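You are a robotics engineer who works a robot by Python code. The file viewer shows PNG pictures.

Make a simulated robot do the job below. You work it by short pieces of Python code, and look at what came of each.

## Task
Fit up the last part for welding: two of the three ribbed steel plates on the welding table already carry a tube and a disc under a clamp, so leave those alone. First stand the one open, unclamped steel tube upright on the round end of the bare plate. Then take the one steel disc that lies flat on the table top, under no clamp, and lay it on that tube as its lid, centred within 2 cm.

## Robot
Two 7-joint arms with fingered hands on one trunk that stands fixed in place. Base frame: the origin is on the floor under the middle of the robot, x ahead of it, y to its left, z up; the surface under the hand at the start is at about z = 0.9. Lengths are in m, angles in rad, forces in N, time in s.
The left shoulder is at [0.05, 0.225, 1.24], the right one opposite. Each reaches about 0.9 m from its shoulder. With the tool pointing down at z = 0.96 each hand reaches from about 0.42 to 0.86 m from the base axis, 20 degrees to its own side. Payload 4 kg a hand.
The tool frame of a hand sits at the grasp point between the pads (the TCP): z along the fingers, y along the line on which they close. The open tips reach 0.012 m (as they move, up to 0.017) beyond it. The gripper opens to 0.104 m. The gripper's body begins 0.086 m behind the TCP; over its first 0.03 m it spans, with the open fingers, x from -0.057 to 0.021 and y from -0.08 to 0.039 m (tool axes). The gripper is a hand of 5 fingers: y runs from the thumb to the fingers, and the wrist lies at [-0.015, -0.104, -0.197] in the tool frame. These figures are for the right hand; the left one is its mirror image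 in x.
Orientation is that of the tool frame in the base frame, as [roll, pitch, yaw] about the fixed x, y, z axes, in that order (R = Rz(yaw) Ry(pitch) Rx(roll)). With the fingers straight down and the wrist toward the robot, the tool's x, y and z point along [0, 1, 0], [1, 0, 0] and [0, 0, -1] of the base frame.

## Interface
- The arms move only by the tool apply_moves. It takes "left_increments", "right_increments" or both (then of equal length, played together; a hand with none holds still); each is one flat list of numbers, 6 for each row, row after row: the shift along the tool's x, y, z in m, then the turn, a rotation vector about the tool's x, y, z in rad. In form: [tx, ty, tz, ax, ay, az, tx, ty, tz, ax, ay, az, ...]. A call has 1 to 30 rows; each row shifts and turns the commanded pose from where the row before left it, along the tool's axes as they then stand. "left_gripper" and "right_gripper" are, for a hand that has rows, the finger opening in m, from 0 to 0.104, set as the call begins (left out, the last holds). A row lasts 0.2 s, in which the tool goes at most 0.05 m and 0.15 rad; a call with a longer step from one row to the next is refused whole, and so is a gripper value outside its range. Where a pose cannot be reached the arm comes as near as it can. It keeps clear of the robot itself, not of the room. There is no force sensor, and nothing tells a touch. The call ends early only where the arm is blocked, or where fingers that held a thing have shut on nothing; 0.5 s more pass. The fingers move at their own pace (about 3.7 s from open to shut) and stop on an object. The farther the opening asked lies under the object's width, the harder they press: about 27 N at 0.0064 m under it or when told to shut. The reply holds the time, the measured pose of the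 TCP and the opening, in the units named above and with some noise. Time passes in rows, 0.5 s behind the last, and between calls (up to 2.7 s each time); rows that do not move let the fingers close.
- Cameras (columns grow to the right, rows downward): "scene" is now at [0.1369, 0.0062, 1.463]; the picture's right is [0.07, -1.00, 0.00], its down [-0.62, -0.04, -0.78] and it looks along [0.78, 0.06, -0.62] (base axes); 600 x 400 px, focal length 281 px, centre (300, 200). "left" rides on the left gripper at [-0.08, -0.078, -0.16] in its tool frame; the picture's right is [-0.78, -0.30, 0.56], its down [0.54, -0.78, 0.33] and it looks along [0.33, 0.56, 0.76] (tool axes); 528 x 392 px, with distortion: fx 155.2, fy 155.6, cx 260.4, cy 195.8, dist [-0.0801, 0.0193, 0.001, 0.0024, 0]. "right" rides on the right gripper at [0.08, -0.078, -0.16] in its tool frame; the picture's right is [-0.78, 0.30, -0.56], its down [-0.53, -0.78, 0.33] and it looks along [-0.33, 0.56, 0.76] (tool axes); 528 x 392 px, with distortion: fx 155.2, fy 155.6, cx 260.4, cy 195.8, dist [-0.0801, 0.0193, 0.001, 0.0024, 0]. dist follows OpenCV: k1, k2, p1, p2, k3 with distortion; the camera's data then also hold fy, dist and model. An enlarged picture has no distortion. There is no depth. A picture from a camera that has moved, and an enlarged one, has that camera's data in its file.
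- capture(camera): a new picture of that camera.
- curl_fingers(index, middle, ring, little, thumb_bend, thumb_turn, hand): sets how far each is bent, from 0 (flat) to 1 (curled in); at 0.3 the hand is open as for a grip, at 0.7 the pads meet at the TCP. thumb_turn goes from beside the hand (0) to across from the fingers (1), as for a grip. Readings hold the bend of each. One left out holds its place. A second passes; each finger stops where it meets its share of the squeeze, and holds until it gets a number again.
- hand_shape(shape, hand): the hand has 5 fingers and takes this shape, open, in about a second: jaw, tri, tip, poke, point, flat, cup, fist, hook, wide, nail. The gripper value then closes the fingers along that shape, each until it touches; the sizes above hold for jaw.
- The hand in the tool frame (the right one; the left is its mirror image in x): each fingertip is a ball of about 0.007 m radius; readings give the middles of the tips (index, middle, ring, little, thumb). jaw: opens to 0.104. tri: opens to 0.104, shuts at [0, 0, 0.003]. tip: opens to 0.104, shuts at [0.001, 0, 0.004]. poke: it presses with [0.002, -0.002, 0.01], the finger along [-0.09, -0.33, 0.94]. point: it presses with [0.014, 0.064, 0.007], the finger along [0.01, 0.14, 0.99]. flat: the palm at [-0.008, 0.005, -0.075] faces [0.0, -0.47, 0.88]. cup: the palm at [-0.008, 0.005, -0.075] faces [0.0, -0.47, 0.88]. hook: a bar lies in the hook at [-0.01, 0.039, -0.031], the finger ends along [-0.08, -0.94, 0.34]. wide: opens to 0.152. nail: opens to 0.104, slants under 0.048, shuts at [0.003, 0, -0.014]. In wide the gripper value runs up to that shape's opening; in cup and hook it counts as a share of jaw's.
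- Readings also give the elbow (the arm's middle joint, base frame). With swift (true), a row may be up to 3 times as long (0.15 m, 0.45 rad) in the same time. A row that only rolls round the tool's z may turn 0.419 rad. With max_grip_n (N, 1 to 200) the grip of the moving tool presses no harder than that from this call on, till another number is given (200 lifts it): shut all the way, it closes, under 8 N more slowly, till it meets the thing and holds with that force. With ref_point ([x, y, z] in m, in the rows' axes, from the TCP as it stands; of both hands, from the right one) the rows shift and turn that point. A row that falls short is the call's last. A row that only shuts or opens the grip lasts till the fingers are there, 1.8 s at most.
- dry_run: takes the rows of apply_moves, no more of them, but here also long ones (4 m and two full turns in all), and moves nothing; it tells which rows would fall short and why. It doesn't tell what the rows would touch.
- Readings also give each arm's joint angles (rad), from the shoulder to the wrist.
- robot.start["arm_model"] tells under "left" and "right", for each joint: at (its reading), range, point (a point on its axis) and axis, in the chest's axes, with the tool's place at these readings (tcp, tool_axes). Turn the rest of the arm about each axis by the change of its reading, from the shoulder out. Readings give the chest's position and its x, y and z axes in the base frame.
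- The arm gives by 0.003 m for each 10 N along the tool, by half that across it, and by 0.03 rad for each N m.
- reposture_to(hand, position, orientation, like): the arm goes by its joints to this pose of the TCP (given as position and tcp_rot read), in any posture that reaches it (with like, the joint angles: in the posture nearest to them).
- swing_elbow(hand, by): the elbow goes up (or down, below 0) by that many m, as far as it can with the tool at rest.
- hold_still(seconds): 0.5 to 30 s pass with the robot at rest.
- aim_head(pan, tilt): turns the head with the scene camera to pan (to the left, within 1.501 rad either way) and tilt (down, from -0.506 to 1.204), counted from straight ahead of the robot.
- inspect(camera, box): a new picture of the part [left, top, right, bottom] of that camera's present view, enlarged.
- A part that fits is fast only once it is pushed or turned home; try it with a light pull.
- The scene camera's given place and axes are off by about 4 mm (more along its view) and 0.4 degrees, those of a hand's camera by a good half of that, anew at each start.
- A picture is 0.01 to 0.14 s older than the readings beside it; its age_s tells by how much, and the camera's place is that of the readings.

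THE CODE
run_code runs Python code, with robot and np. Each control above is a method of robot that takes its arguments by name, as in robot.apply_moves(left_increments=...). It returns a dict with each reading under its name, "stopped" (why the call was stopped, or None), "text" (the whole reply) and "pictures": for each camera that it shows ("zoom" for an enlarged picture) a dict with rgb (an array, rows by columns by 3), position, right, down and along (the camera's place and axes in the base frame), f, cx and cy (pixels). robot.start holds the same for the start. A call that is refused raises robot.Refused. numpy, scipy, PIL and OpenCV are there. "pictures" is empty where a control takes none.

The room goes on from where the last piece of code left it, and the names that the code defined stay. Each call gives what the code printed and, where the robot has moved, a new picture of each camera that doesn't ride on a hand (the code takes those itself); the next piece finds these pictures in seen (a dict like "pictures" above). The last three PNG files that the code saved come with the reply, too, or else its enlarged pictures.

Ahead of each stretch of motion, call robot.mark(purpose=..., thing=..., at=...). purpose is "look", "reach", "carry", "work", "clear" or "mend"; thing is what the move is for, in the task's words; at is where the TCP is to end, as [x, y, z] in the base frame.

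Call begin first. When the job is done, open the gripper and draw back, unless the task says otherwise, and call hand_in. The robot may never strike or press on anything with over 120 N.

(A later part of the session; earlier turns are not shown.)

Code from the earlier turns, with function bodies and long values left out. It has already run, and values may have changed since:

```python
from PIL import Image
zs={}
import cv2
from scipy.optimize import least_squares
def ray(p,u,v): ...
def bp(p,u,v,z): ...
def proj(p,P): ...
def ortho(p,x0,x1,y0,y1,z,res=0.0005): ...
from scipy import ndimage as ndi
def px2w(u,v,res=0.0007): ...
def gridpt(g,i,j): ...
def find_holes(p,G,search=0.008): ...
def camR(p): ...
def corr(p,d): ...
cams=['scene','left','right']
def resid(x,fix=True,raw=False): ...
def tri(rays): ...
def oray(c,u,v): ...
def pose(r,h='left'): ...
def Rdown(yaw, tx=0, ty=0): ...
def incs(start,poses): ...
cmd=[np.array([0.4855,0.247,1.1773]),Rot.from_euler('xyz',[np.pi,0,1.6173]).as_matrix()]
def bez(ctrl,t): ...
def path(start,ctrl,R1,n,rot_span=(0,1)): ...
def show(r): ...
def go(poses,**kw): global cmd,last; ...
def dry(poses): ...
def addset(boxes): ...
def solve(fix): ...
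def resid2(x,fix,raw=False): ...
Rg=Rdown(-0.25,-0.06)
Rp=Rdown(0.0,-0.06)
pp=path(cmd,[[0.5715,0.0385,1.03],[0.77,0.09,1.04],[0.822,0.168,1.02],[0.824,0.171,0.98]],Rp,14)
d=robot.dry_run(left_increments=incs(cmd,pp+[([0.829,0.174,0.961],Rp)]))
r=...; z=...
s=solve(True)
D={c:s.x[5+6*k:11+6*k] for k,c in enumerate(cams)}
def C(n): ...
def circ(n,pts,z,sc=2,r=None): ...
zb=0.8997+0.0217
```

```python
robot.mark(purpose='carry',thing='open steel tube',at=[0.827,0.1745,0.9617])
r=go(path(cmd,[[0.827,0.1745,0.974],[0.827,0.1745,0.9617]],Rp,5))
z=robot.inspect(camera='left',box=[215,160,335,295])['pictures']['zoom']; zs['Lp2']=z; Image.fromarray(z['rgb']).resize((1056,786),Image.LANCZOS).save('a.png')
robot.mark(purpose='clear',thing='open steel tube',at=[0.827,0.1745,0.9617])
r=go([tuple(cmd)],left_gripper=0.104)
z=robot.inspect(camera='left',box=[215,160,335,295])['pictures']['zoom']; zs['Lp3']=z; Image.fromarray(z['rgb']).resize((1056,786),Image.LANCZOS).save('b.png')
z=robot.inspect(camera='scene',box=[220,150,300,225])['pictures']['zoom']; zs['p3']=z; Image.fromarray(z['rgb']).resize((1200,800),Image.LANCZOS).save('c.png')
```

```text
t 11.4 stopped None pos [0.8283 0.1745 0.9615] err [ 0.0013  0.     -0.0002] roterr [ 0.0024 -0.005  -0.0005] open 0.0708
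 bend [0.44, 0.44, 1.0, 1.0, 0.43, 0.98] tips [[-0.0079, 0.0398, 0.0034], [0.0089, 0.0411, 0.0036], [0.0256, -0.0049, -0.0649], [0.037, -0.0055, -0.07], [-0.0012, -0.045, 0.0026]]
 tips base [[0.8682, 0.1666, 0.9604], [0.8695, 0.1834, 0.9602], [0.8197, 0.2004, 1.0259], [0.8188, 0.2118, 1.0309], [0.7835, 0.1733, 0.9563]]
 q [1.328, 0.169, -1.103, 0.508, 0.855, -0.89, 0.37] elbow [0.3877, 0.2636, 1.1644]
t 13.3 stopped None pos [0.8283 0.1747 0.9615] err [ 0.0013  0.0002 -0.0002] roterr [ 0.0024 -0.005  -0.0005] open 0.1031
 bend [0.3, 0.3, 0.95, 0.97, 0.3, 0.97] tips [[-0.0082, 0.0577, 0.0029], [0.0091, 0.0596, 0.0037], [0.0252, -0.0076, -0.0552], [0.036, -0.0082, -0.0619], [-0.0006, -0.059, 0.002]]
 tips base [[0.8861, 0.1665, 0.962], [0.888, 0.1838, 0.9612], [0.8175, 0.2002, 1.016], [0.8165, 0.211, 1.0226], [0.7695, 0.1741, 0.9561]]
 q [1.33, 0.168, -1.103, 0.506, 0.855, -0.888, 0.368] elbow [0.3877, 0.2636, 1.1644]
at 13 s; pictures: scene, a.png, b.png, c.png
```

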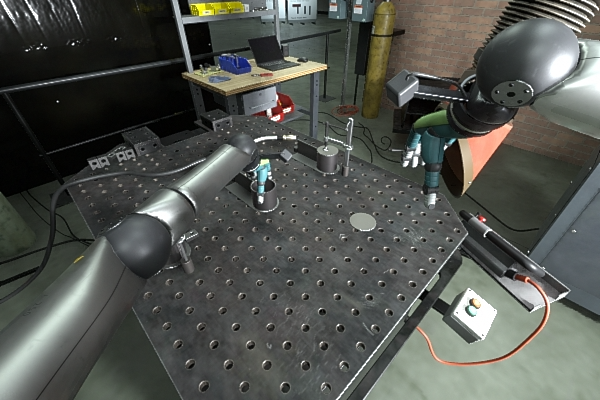

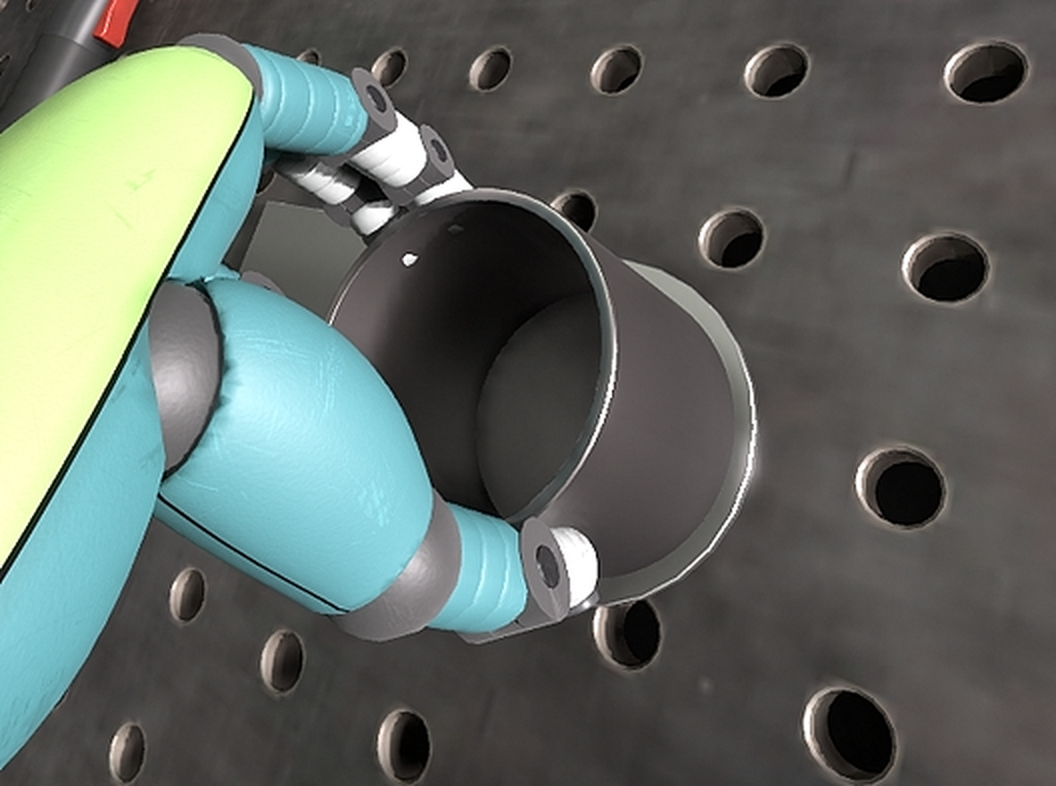

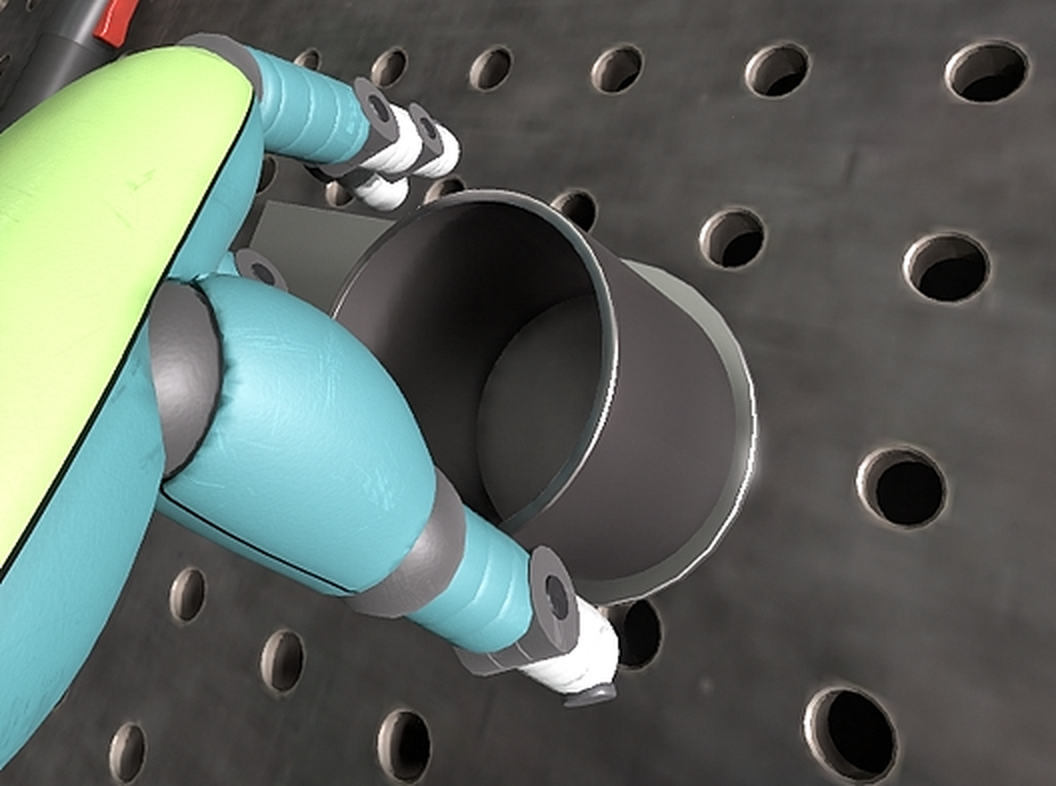

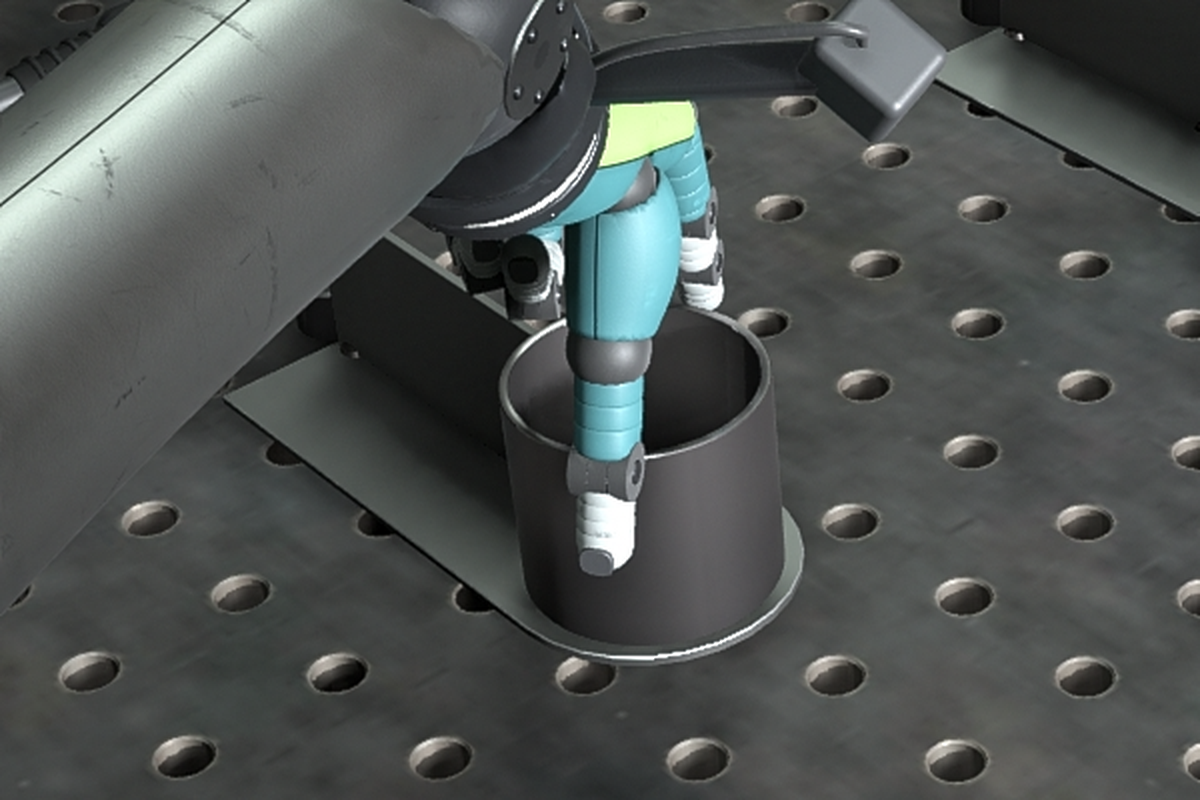

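```python
p0,R0=pose(last)
def totool(P): return R0.T@(P-p0)
def onplane(p,u,v,x):
    o,d=ray(p,u,v); o=totool(o); d=R0.T@d; return o+d*(x-o[0])/d[0]
print('closed thumb IP',onplane(C('Lp2'),546/2,566/2,-0.011).round(4),'nail',onplane(C('Lp2'),594/2,598/2,-0.004).round(4))
print('open thumb IP',onplane(C('Lp3'),556/2,597/2,-0.0105).round(4),'nail tip',onplane(C('Lp3'),615/2,692/2,-0.003).round(4),'root',onplane(C('Lp3'),566/2,703/2,0.002).round(4))
print('closed index DIP',onplane(C('Lp2'),436/2,151/2,-0.016).round(4),'PIP',onplane(C('Lp2'),374/2,99/2,-0.018).round(4))
print('open index DIP',onplane(C('Lp3'),426/2,128/2,-0.016).round(4),'PIP',onplane(C('Lp3'),376/2,105/2,-0.018).round(4))
print('tri open IP',totool(tri([ray(C('Lp3'),556/2,597/2),ray(C('p3'),637/2,468/2)])[0]).round(4))
print('tri open DIP',totool(tri([ray(C('Lp3'),426/2,128/2),ray(C('p3'),720/2,262/2)])[0]).round(4))
ims=[]
for c,b in [('left',[268,255,300,287]),('left',[238,168,272,200]),('scene',[252,186,270,204])]:
    z=corr(robot.inspect(camera=c,box=b)['pictures']['zoom'],D[c]); im=cv2.resize(z['rgb'],None,fx=2,fy=2,interpolation=cv2.INTER_CUBIC)
    for t in np.array(last['left_fingertips'])[[0,1,4]]:
        P=p0+R0@t; d=P-z['position']; d/=np.linalg.norm(d); a=np.cross(d,[0,0,1]);a/=np.linalg.norm(a);b2=np.cross(d,a)
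        th=np.linspace(0,6.283,40); uv=proj(z,P+0.007*(np.outer(np.cos(th),a)+np.outer(np.sin(th),b2)))*2
        cv2.polylines(im,[uv.astype(np.int32)],True,(255,0,0),1)
    ims.append(im)
for n,im in zip('abc',ims): Image.fromarray(im).save(n+'.png')
```

```text
closed thumb IP [-0.011  -0.0479 -0.0203] nail [-0.004  -0.0506  0.0094]
open thumb IP [-0.0105 -0.0527 -0.0197] nail tip [-0.003  -0.0665  0.0054] root [ 0.002  -0.0659 -0.0043]
closed index DIP [-0.016   0.0461 -0.011 ] PIP [-0.018   0.0459 -0.0367]
open index DIP [-0.016   0.0529 -0.0118] PIP [-0.018   0.0439 -0.0369]
tri open IP [-0.0112 -0.0529 -0.02  ]
tri open DIP [-0.0176  0.051  -0.0131]
at 13 s; pictures: a.png, b.png, c.png
```

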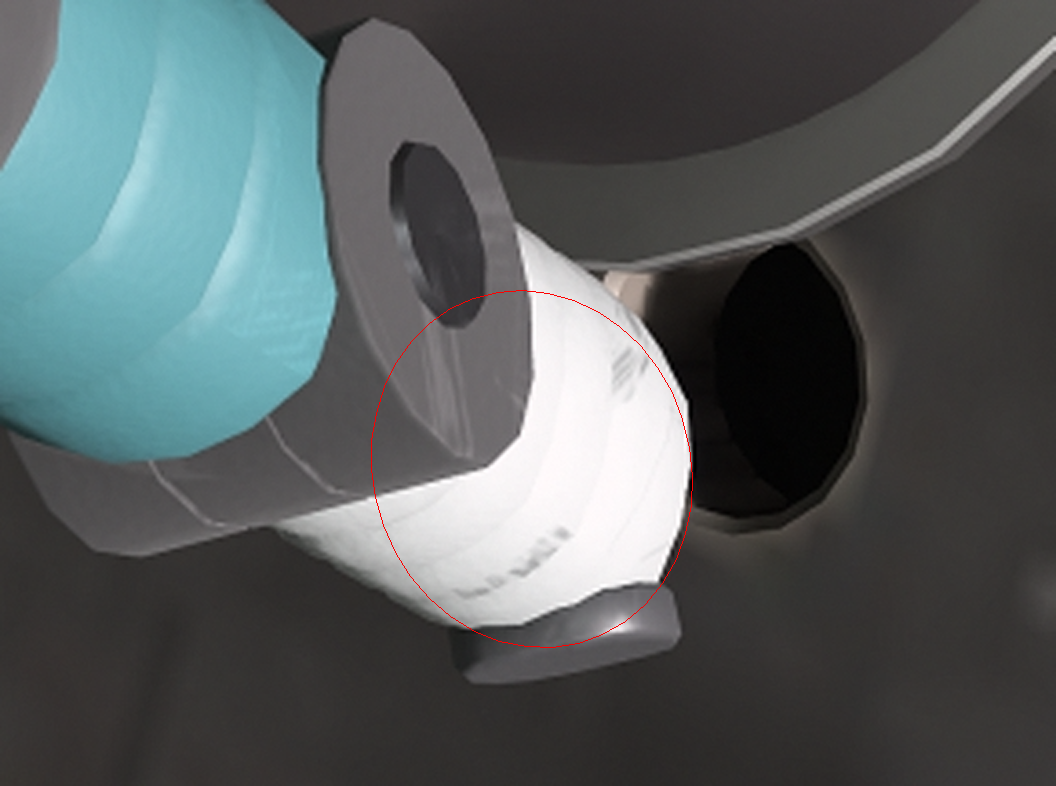

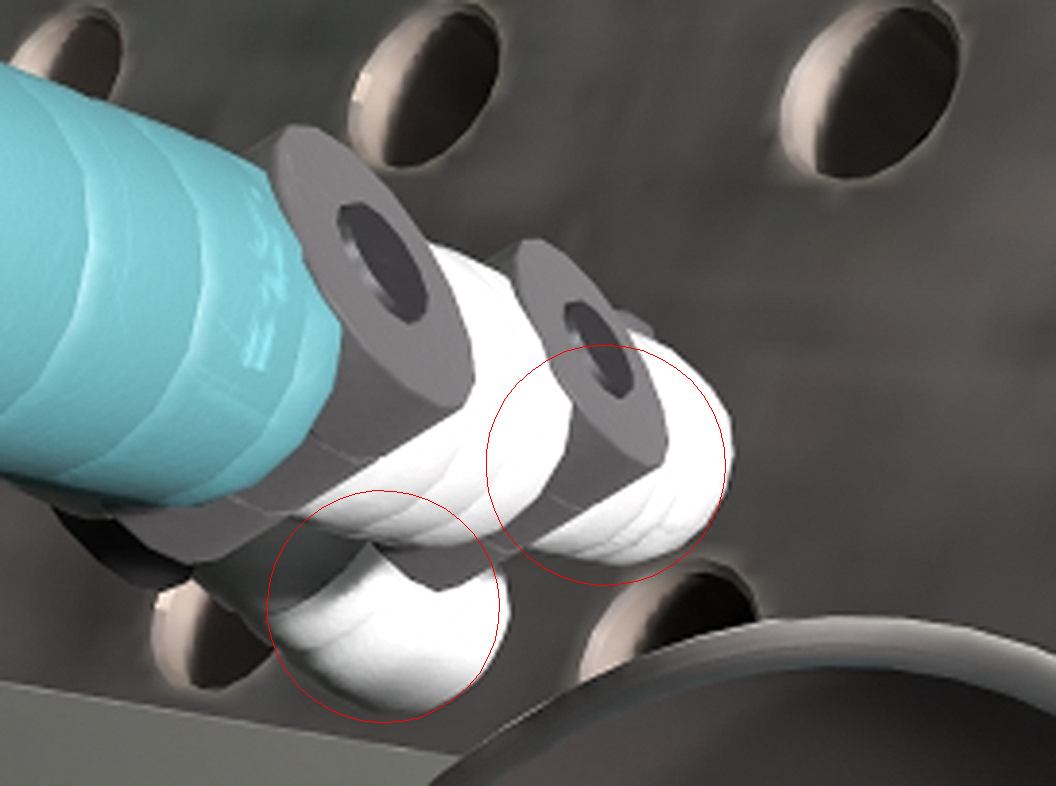

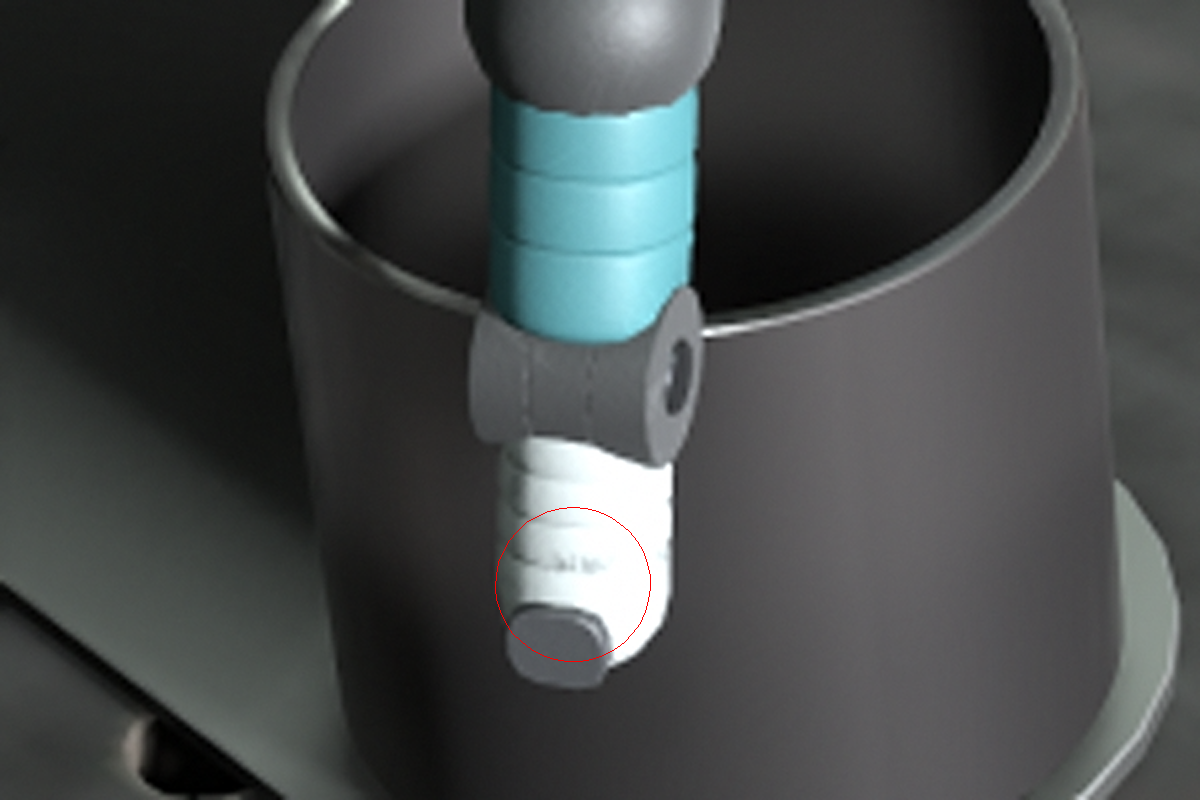

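```python
robot.mark(purpose='clear',thing='open steel tube',at=[0.82,0.16,1.02])
r=robot.curl_fingers(thumb_bend=0.1,hand='left'); last=r; show(r); print(r['left_shape'])
def wd(P,R): return np.linalg.norm(np.array(P)+R@np.array([0.015,-0.104,-0.197])-np.array([0.0495,0.2252,1.2402]))
print(wd(*cmd))
```

```text
t 14.3 stopped None pos [0.8283 0.1747 0.9615] err [ 0.0013  0.0002 -0.0002] roterr [ 0.0024 -0.005  -0.0005] open 0.1151
 bend [0.3, 0.3, 0.95, 0.96, 0.19, 0.97] tips [[-0.0082, 0.0577, 0.0029], [0.0091, 0.0596, 0.0037], [0.0244, -0.0083, -0.0551], [0.0369, -0.0085, -0.0611], [0.0005, -0.0716, -0.0027]]
 tips base [[0.8861, 0.1665, 0.962], [0.888, 0.1838, 0.9612], [0.8168, 0.1994, 1.0159], [0.8163, 0.2119, 1.0218], [0.7567, 0.1752, 0.9601]]
 q [1.33, 0.168, -1.103, 0.506, 0.855, -0.888, 0.368] elbow [0.3877, 0.2636, 1.1644]
fingers
0.6686643198777615
at 14 s; pictures: scene
```

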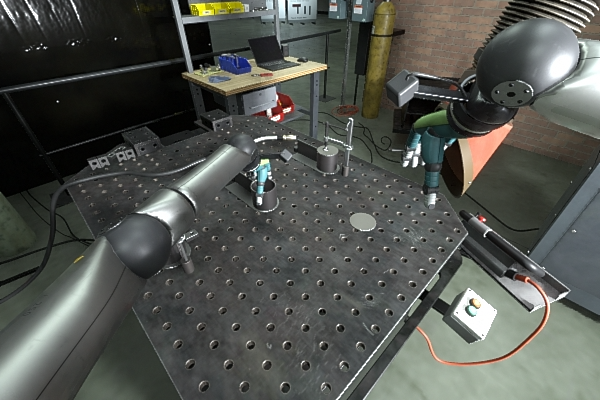

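```python
yaw=-0.32; uy=np.array([np.cos(yaw),np.sin(yaw),0]); ux=np.array([-np.sin(yaw),np.cos(yaw),0])
dc=np.array([0.7565,-0.1275,0.9]); ft=np.array([0.0005,0.0587,0.0033])
def fpose(along,h,tilt,side=0,ty=0):
    R=Rdown(yaw,-tilt,ty); F=dc+along*uy+side*ux+[0,0,0.007+h]
    return F-R@ft,R
for a,h,t in [(0.05,0.018,0.09),(0.05,0.0005,0.09),(0.05,0.0005,0.08),(0.037,0.0005,0.018)]:
    print(fpose(a,h,t)[0].round(4),wd(*fpose(a,h,t)))
Ph,Rh=fpose(0.05,0.018,0.09)
robot.mark(purpose='reach',thing='steel disc',at=[float(v) for v in fpose(0.05,0.0005,0.09)[0]])
pp=path(cmd,[[0.827,0.1745,1.04],[0.82,0.15,1.04],[0.75,-0.11,1.02],Ph],Rh,13,rot_span=(0.1,0.95))
print([(p.round(3).tolist(),round(wd(p,R),4)) for p,R in pp])
d=robot.dry_run(left_increments=incs(cmd,pp+[fpose(0.05,0.0005,0.09)])); print(d['text'])
```

```text
[ 0.748  -0.1252  0.923 ] 0.6720799847612777
[ 0.748  -0.1252  0.9055] 0.6756918252282965
[ 0.748  -0.1252  0.9061] 0.6770959394166055
[ 0.7357 -0.1211  0.9097] 0.6738143293684862
[([0.827, 0.174, 0.967], np.float64(0.6679)), ([0.827, 0.173, 0.984], np.float64(0.6658)), ([0.824, 0.163, 1.007], np.float64(0.6616)), ([0.816, 0.133, 1.022], np.float64(0.6551)), ([0.805, 0.093, 1.024], np.float64(0.6495)), ([0.793, 0.05, 1.02], np.float64(0.6462)), ([0.782, 0.006, 1.011], np.float64(0.6459)), ([0.771, -0.036, 0.998], np.float64(0.6487)), ([0.761, -0.072, 0.982], np.float64(0.654)), ([0.754, -0.1, 0.963], np.float64(0.6605)), ([0.75, -0.117, 0.943], np.float64(0.6665)), ([0.748, -0.124, 0.928], np.float64(0.6707)), ([0.748, -0.125, 0.923], np.float64(0.6721))]
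every row is in reach
left fingertips at the last pose, as now bent (base frame): [[0.801, -0.152, 0.908], [0.808, -0.136, 0.907], [0.745, -0.098, 0.96], [0.747, -0.086, 0.967], [0.681, -0.102, 0.903]]
at 14 s; pictures: scene
```

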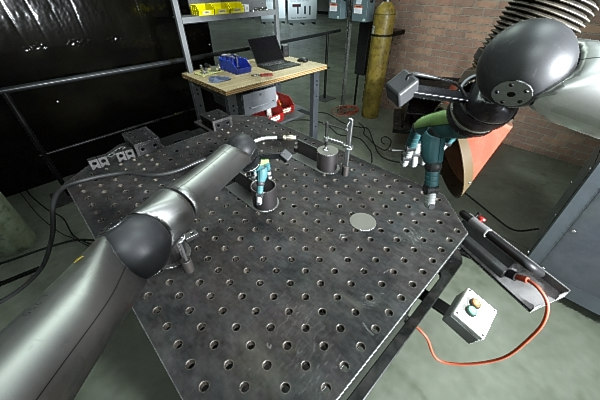

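```python
r=go(pp)
def looks(tag,sb=[325,185,395,245]):
    z=robot.inspect(camera='left',box=[220,165,335,300])['pictures']['zoom']; zs['L'+tag]=z; Image.fromarray(z['rgb']).resize((1056,786),Image.LANCZOS).save('a.png')
    z=robot.inspect(camera='scene',box=sb)['pictures']['zoom']; zs[tag]=z; Image.fromarray(z['rgb']).resize((1200,800),Image.LANCZOS).save('b.png')
looks('d1')
```

```text
t 17.4 stopped None pos [ 0.7497 -0.1238  0.9249] err [0.0017 0.0014 0.0019] roterr [ 0.0014 -0.0078 -0.0029] open 0.1168
 bend [0.3, 0.3, 0.95, 0.96, 0.13, 0.97] tips [[-0.0082, 0.0577, 0.0029], [0.0091, 0.0596, 0.0037], [0.0244, -0.0083, -0.0551], [0.0369, -0.0085, -0.0611], [0.0001, -0.0732, -0.0051]]
 tips base [[0.802, -0.1496, 0.9272], [0.8093, -0.1338, 0.9264], [0.745, -0.0961, 0.9789], [0.7482, -0.084, 0.9847], [0.68, -0.1008, 0.9235]]
 q [1.323, -0.243, -1.431, 0.449, 0.934, -0.773, 0.546] elbow [0.3748, 0.1231, 1.1593]
at 17 s; pictures: scene, a.png, b.png
```

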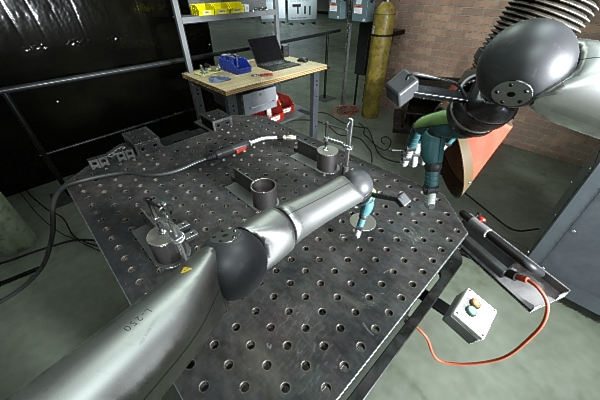

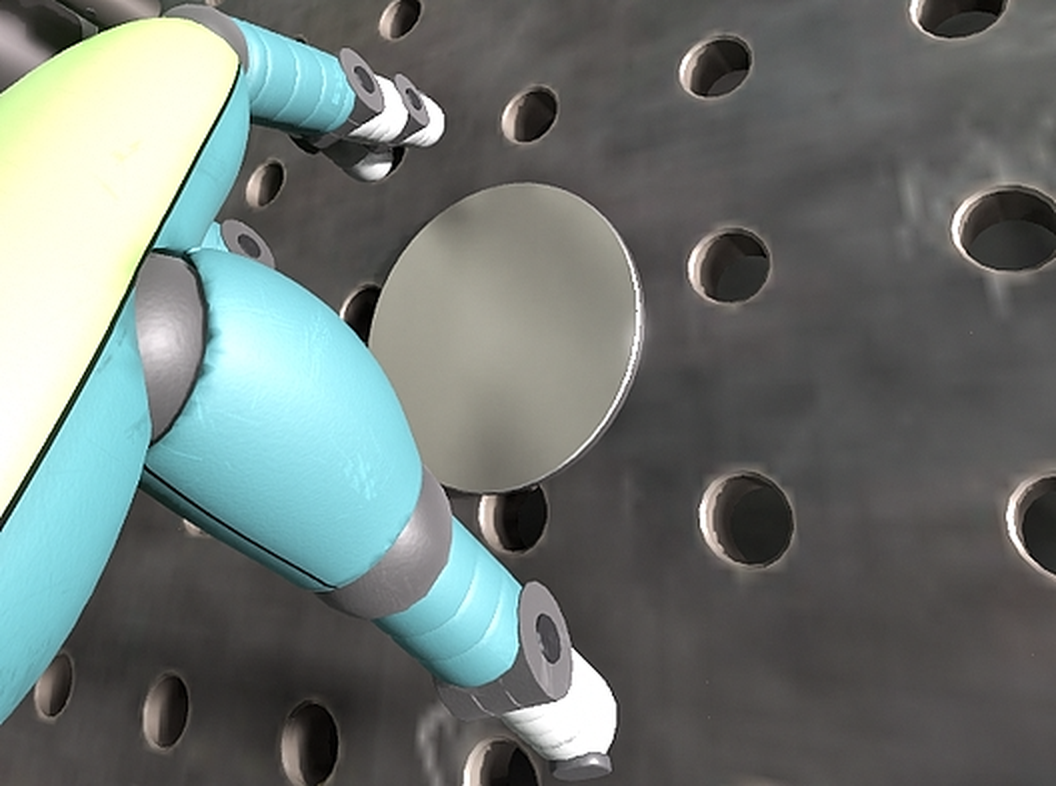

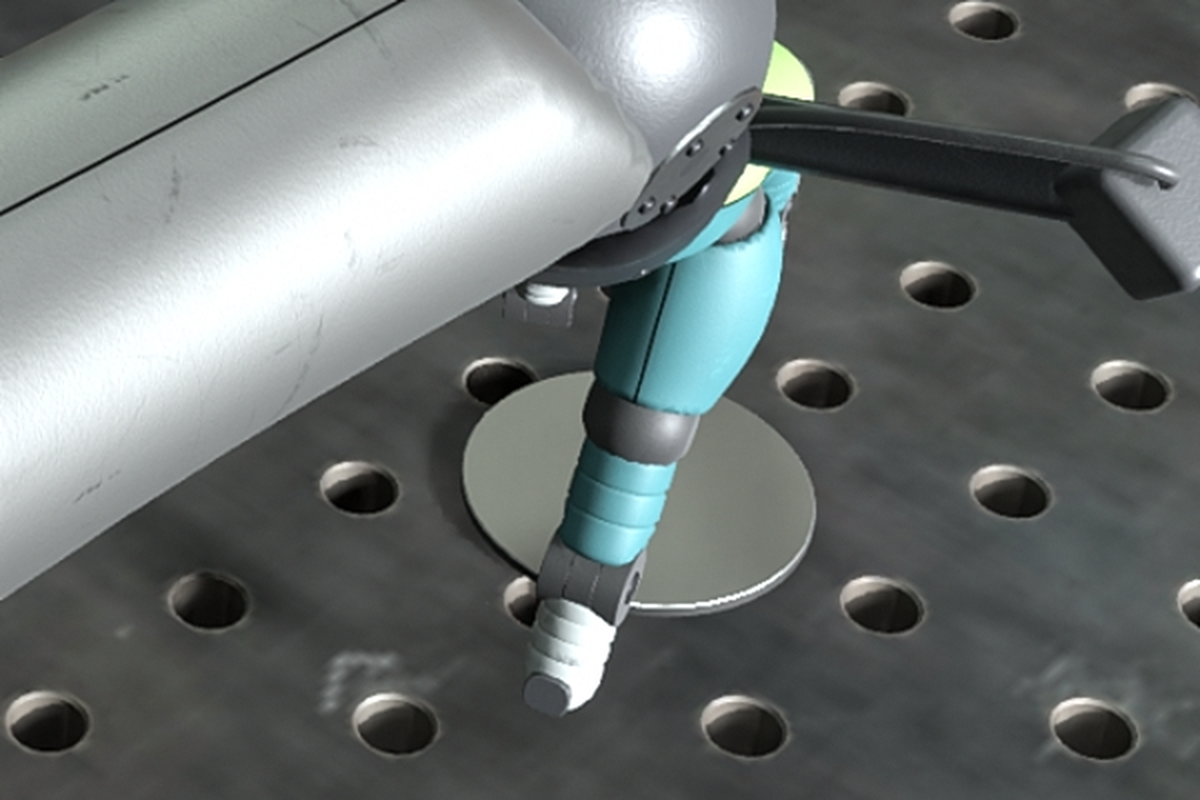

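```python
v3=addset([[270,110,360,180],[275,150,385,235],[340,110,450,200],[290,210,410,305],[360,170,490,270],[270,280,390,370]])
sa=solve(False); s=solve(True); G=list(s.x[:4])+[0.0508]; D={c:s.x[5+6*k:11+6*k] for k,c in enumerate(cams)}
print(s.x[23:].reshape(-1,6).round(4))
dl=[(372,325),(390,272),(430,221),(480,190),(525,183),(570,194),(610,229),(636,290),(637,345),(615,405),(575,455),(520,486),(470,492)]
ds=[(463,465),(480,418),(530,384),(580,372),(735,402),(790,447),(815,505),(795,560),(740,597),(680,608),(520,560),(480,518)]
for z in [0.902,0.9035,0.905]: print(z,circ('Ld1',dl,z),circ('d1',ds,z))
z=robot.inspect(camera='right',box=[195,155,265,215])['pictures']['zoom']; Image.fromarray(z['rgb']).resize((1056,786),Image.LANCZOS).save('c.png')
```

```text
12 holes
False [ 6.8360e-01  7.1000e-04 -7.2990e-01  8.9748e-01  5.0950e-02] sd [1.19e-03 1.14e-03 1.06e-03 1.89e-03 5.00e-05] cost 125.0
[[-0.004  -0.0013  0.      0.001  -0.0018  0.0056]
 [-0.0013 -0.0004  0.0032  0.0025 -0.0022 -0.0006]
 [ 0.0007 -0.0015  0.003  -0.0004 -0.0012  0.0018]]
[0.25, 0.78, 0.8, 0.75, 0.78, 0.83]
True [ 6.8184e-01  4.4000e-04 -7.3007e-01  8.9986e-01  9.7650e-02] sd [0.00098 0.00116 0.0011  0.00159 0.     ] cost 128.6
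[[-0.0039 -0.0018 -0.0006  0.001  -0.0017  0.0057]
 [-0.0015 -0.0001  0.0011  0.0024 -0.0023 -0.0004]
 [ 0.0009 -0.001   0.0015 -0.0005 -0.0012  0.0019]]
[0.25, 0.79, 0.8, 0.76, 0.8, 0.82]
[[-0.     -0.     -0.      0.     -0.      0.0001]
 [ 0.0004  0.0003  0.0006 -0.002  -0.0002  0.0002]
 [ 0.     -0.      0.     -0.     -0.0001  0.0001]
 [-0.0001 -0.0006  0.0003  0.0017 -0.0001 -0.0001]
 [-0.0002  0.0001 -0.0005  0.0005  0.0003 -0.    ]
 [-0.0001  0.0001 -0.0003 -0.0002 -0.0001 -0.0002]]
0.902 (array([ 0.7594, -0.1283,  0.0383]), np.float64(0.0005)) (array([ 0.7595, -0.1289,  0.0384]), np.float64(0.0005))
0.9035 (array([ 0.7584, -0.1286,  0.038 ]), np.float64(0.0005)) (array([ 0.7579, -0.1285,  0.0383]), np.float64(0.0005))
0.905 (array([ 0.7574, -0.129 ,  0.0377]), np.float64(0.0005)) (array([ 0.7562, -0.1282,  0.0382]), np.float64(0.0005))
at 17 s; pictures: c.png
```

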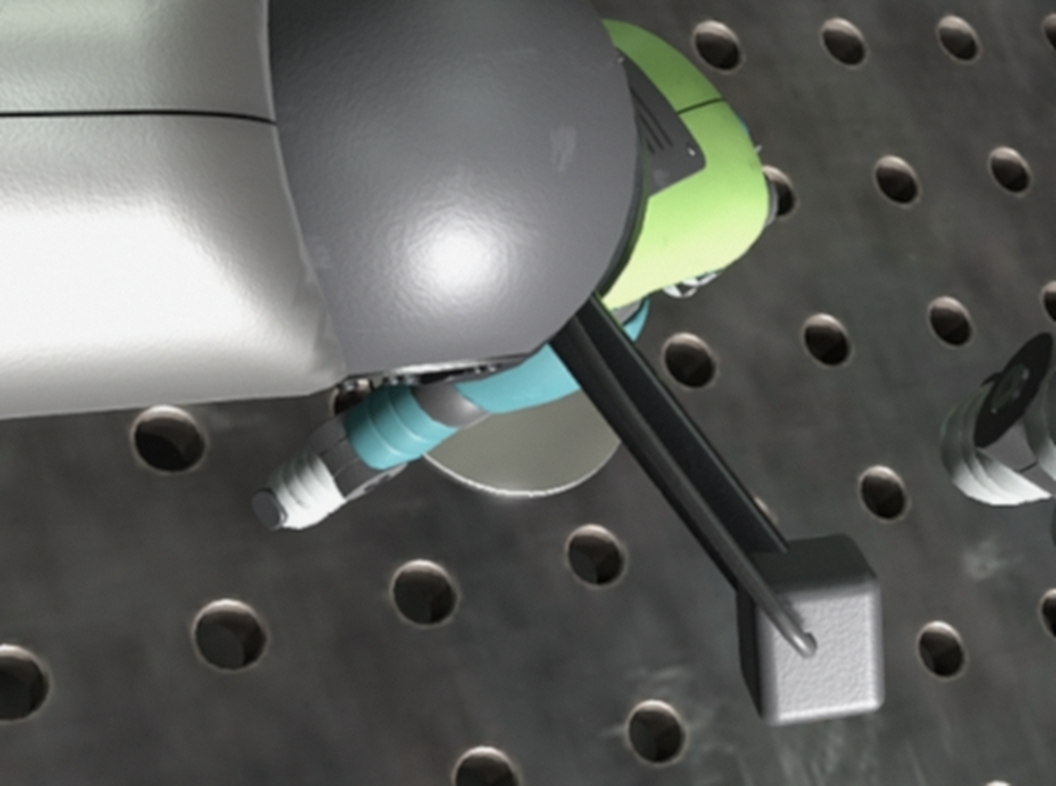

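```python
dc=np.array([0.7566,-0.1295,0.8988])
pp=path(cmd,[fpose(0.048,0.0028,0.078)[0]],fpose(0.048,0.0028,0.078)[1],4)
pp+=[fpose(0.0465,0.0015,0.068),fpose(0.043,0.0008,0.052),fpose(0.039,0.0008,0.034),fpose(0.0362,0.0008,0.022),fpose(0.035,0.0008,0.018)]
print([round(wd(*q),4) for q in pp])
d=robot.dry_run(left_increments=incs(cmd,pp)); print(d['text'])
if 'every row is in reach' in d['text']:
    robot.mark(purpose='reach',thing='steel disc',at=[float(v) for v in pp[-1][0]])
    r=go(pp); looks('d2')
```

```text
[np.float64(0.6727), np.float64(0.6741), np.float64(0.6756), np.float64(0.6762), np.float64(0.6765), np.float64(0.6756), np.float64(0.6744), np.float64(0.6736), np.float64(0.673)]
every row is in reach
left fingertips at the last pose, as now bent (base frame): [[0.787, -0.15, 0.907], [0.794, -0.133, 0.906], [0.734, -0.096, 0.964], [0.737, -0.085, 0.971], [0.665, -0.099, 0.913]]
t 19.6 stopped None pos [ 0.7331 -0.1233  0.9122] err [-0.0008 -0.0008  0.0034] roterr [-0.0046 -0.002  -0.0012] open 0.1191
 bend [0.3, 0.29, 0.95, 0.96, 0.03, 0.97] tips [[-0.0082, 0.0577, 0.0029], [0.0091, 0.0597, 0.0039], [0.0244, -0.0083, -0.0551], [0.0369, -0.0085, -0.0611], [0.0009, -0.0753, -0.006]]
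 tips base [[0.7854, -0.1492, 0.9106], [0.7927, -0.1334, 0.9096], [0.7317, -0.097, 0.967], [0.7353, -0.085, 0.973], [0.6618, -0.0988, 0.9165]]
 q [1.307, -0.241, -1.417, 0.459, 0.946, -0.829, 0.525] elbow [0.3752, 0.1232, 1.1539]
at 20 s; pictures: scene, a.png, b.png
```

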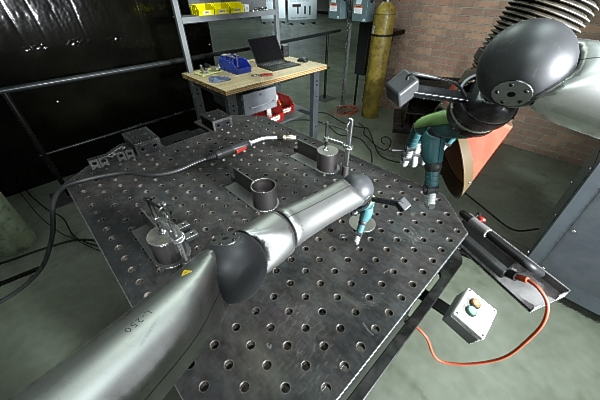

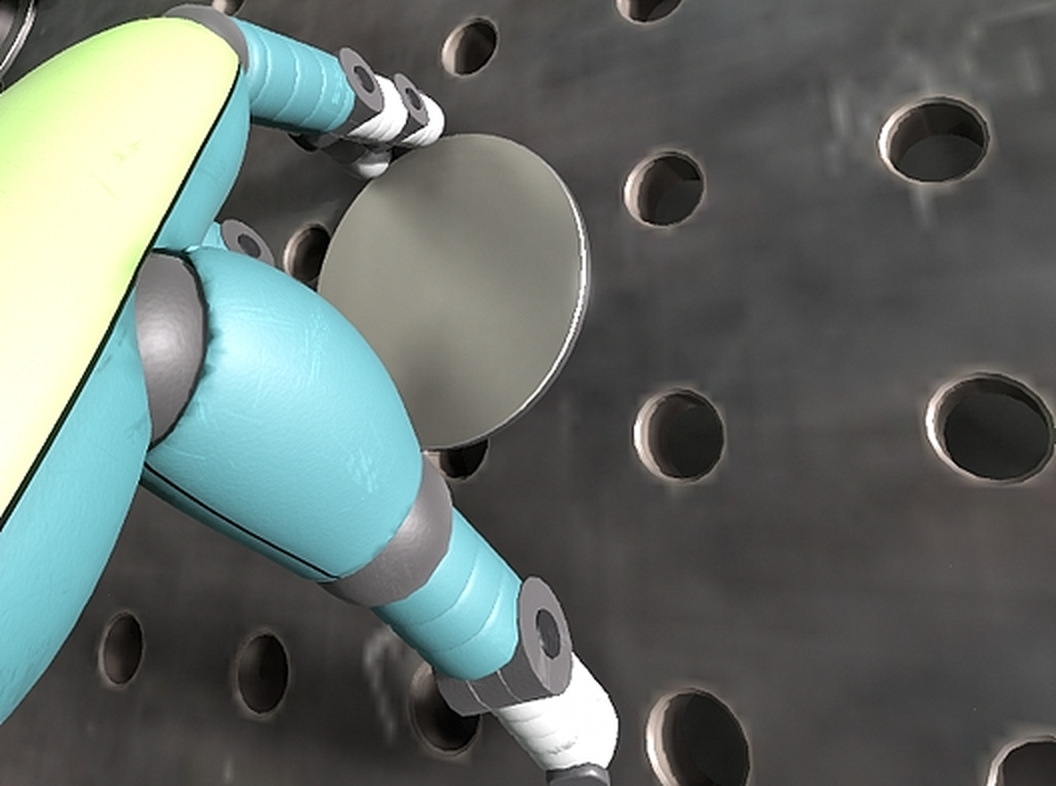

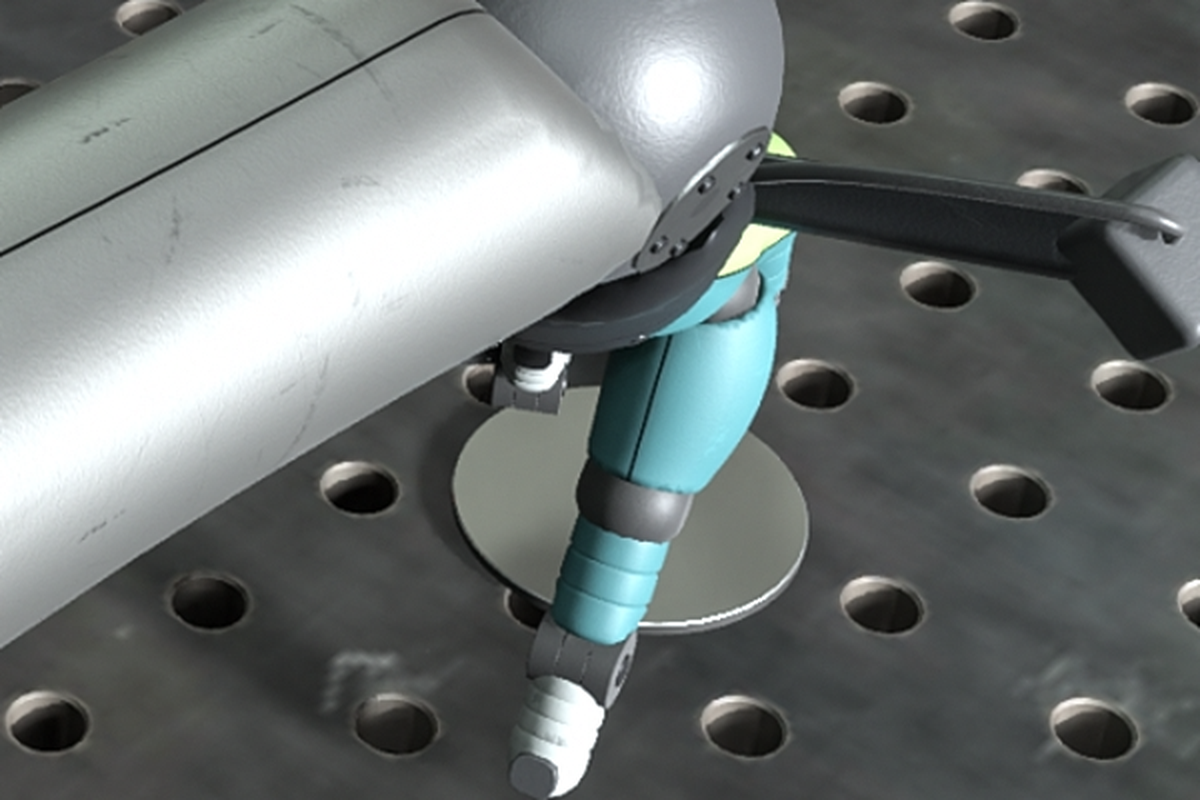

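```python
def edgefit(n,c0,z,r0=0.0382,span=0.004):
    p=C(n); g=p['rgb'].astype(np.float32).mean(2); pts=[]
    for a in np.linspace(0,2*np.pi,120,endpoint=False):
        rr=np.linspace(r0-span,r0+span,81); P=np.c_[c0[0]+rr*np.cos(a),c0[1]+rr*np.sin(a),np.full(81,z)]
        uv=proj(p,P); v=ndi.map_coordinates(g,[uv[:,1],uv[:,0]],order=1); dv=ndi.gaussian_filter1d(v,2,order=1)
        if dv.min()<-3: pts.append(P[dv.argmin(),:2])
    P=np.array(pts); f=least_squares(lambda x:np.linalg.norm(P-x[:2],axis=1)-x[2],np.r_[c0[:2],r0],loss='cauchy',f_scale=0.0003)
    return f.x.round(4),int((np.abs(f.fun)<0.0005).sum())
print(edgefit('Ld1',[0.758,-0.1285],0.9035),edgefit('d1',[0.758,-0.1285],0.9035))
print(edgefit('Ld2',[0.752,-0.1265],0.9035),edgefit('d2',[0.752,-0.1265],0.9035))
v4=addset([[270,110,360,180],[275,150,385,235],[340,110,450,200],[290,210,410,305],[360,170,490,270],[270,280,390,370]])
s=solve(True); print(s.x[23:].reshape(-1,6).round(4))
z=robot.inspect(camera='left',box=[240,170,276,200])['pictures']['zoom']; Image.fromarray(z['rgb']).resize((1056,786),Image.LANCZOS).save('c.png')
r=robot.capture(camera='left'); print(r['text'][:600])
```

```text
(array([ 0.7585, -0.1287,  0.0382]), 96) (array([ 0.7578, -0.1283,  0.0384]), 95)
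(array([ 0.7521, -0.1263,  0.0381]), 83) (array([ 0.7523, -0.1259,  0.0384]), 87)
8 holes
True [ 6.8178e-01  5.5000e-04 -7.3016e-01  8.9982e-01  2.9460e-02] sd [0.00093 0.00112 0.00108 0.00158     nan] cost 137.8
[[-0.004  -0.0017 -0.0006  0.001  -0.0016  0.0058]
 [-0.0016 -0.0001  0.0009  0.0021 -0.0024 -0.0004]
 [ 0.0008 -0.001   0.0015 -0.0006 -0.0012  0.002 ]]
[0.25, 0.79, 0.8, 0.76, 0.8, 0.82, 0.87]
[[-0.     -0.     -0.      0.     -0.      0.0001]
 [ 0.0004  0.0003  0.0008 -0.0017 -0.0001  0.0005]
 [ 0.     -0.      0.     -0.     -0.0001  0.0001]
 [-0.     -0.0005  0.0004  0.0019 -0.      0.0001]
 [-0.0001  0.0001 -0.0003  0.0006  0.0004  0.0002]
 [ 0.      0.0002 -0.0001 -0.0002  0.     -0.    ]
 [-0.0003 -0.0002 -0.0005 -0.0003 -0.0005 -0.0009]]
taken
at 20 s; pictures: c.png
```

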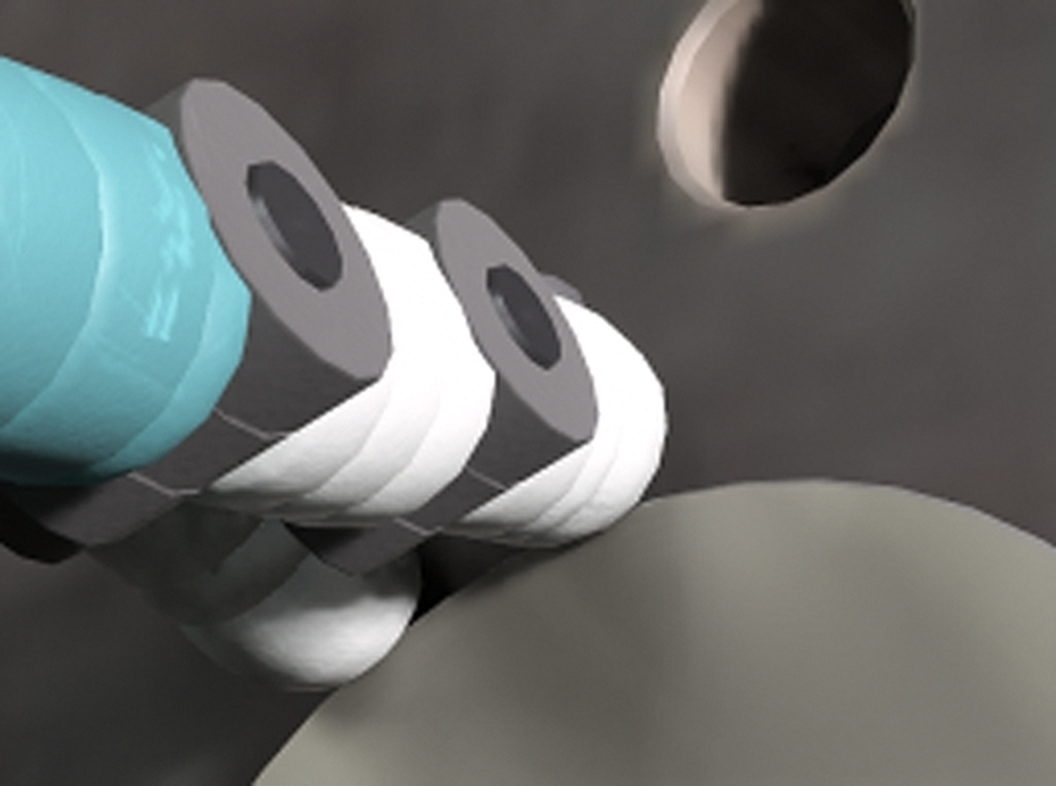

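```python
pp=[fpose(0.0375,0.0008,0.018),fpose(0.0395,0.0002,0.017),fpose(0.040,-0.0007,0.016),fpose(0.040,-0.0007,0.016)]
print([round(wd(*q),4) for q in pp])
robot.mark(purpose='reach',thing='steel disc',at=[float(v) for v in pp[-1][0]])
r=go(pp,left_gripper=0.104,max_grip_n=10); print(r['left_shape']); looks('d3')
print(edgefit('Ld3',[0.752,-0.1265],0.9035),edgefit('d3',[0.752,-0.1265],0.9035))
z=robot.inspect(camera='left',box=[240,170,276,200])['pictures']['zoom']; Image.fromarray(z['rgb']).resize((1056,786),Image.LANCZOS).save('c.png')
```

```text
[np.float64(0.6755), np.float64(0.6777), np.float64(0.6785), np.float64(0.6785)]
t 20.8 stopped None pos [ 0.7396 -0.1257  0.9096] err [ 0.001  -0.0016  0.0021] roterr [-0.0106  0.     -0.0012] open 0.1031
 bend [0.3, 0.3, 0.95, 0.96, 0.3, 0.97] tips [[-0.0082, 0.0577, 0.0029], [0.0092, 0.0592, 0.0043], [0.0244, -0.0083, -0.0551], [0.0369, -0.0085, -0.0611], [0.0, -0.0593, 0.0015]]
 tips base [[0.7919, -0.1516, 0.9082], [0.7988, -0.1355, 0.9069], [0.738, -0.0995, 0.9645], [0.7416, -0.0875, 0.9705], [0.6833, -0.1071, 0.9065]]
 q [1.312, -0.293, -1.398, 0.354, 0.969, -0.799, 0.464] elbow [0.3675, 0.1067, 1.159]
tri
(array([ 0.7524, -0.1264,  0.038 ]), 85) (array([ 0.7524, -0.1258,  0.0385]), 91)
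at 21 s; pictures: scene, a.png, b.png, c.png
```

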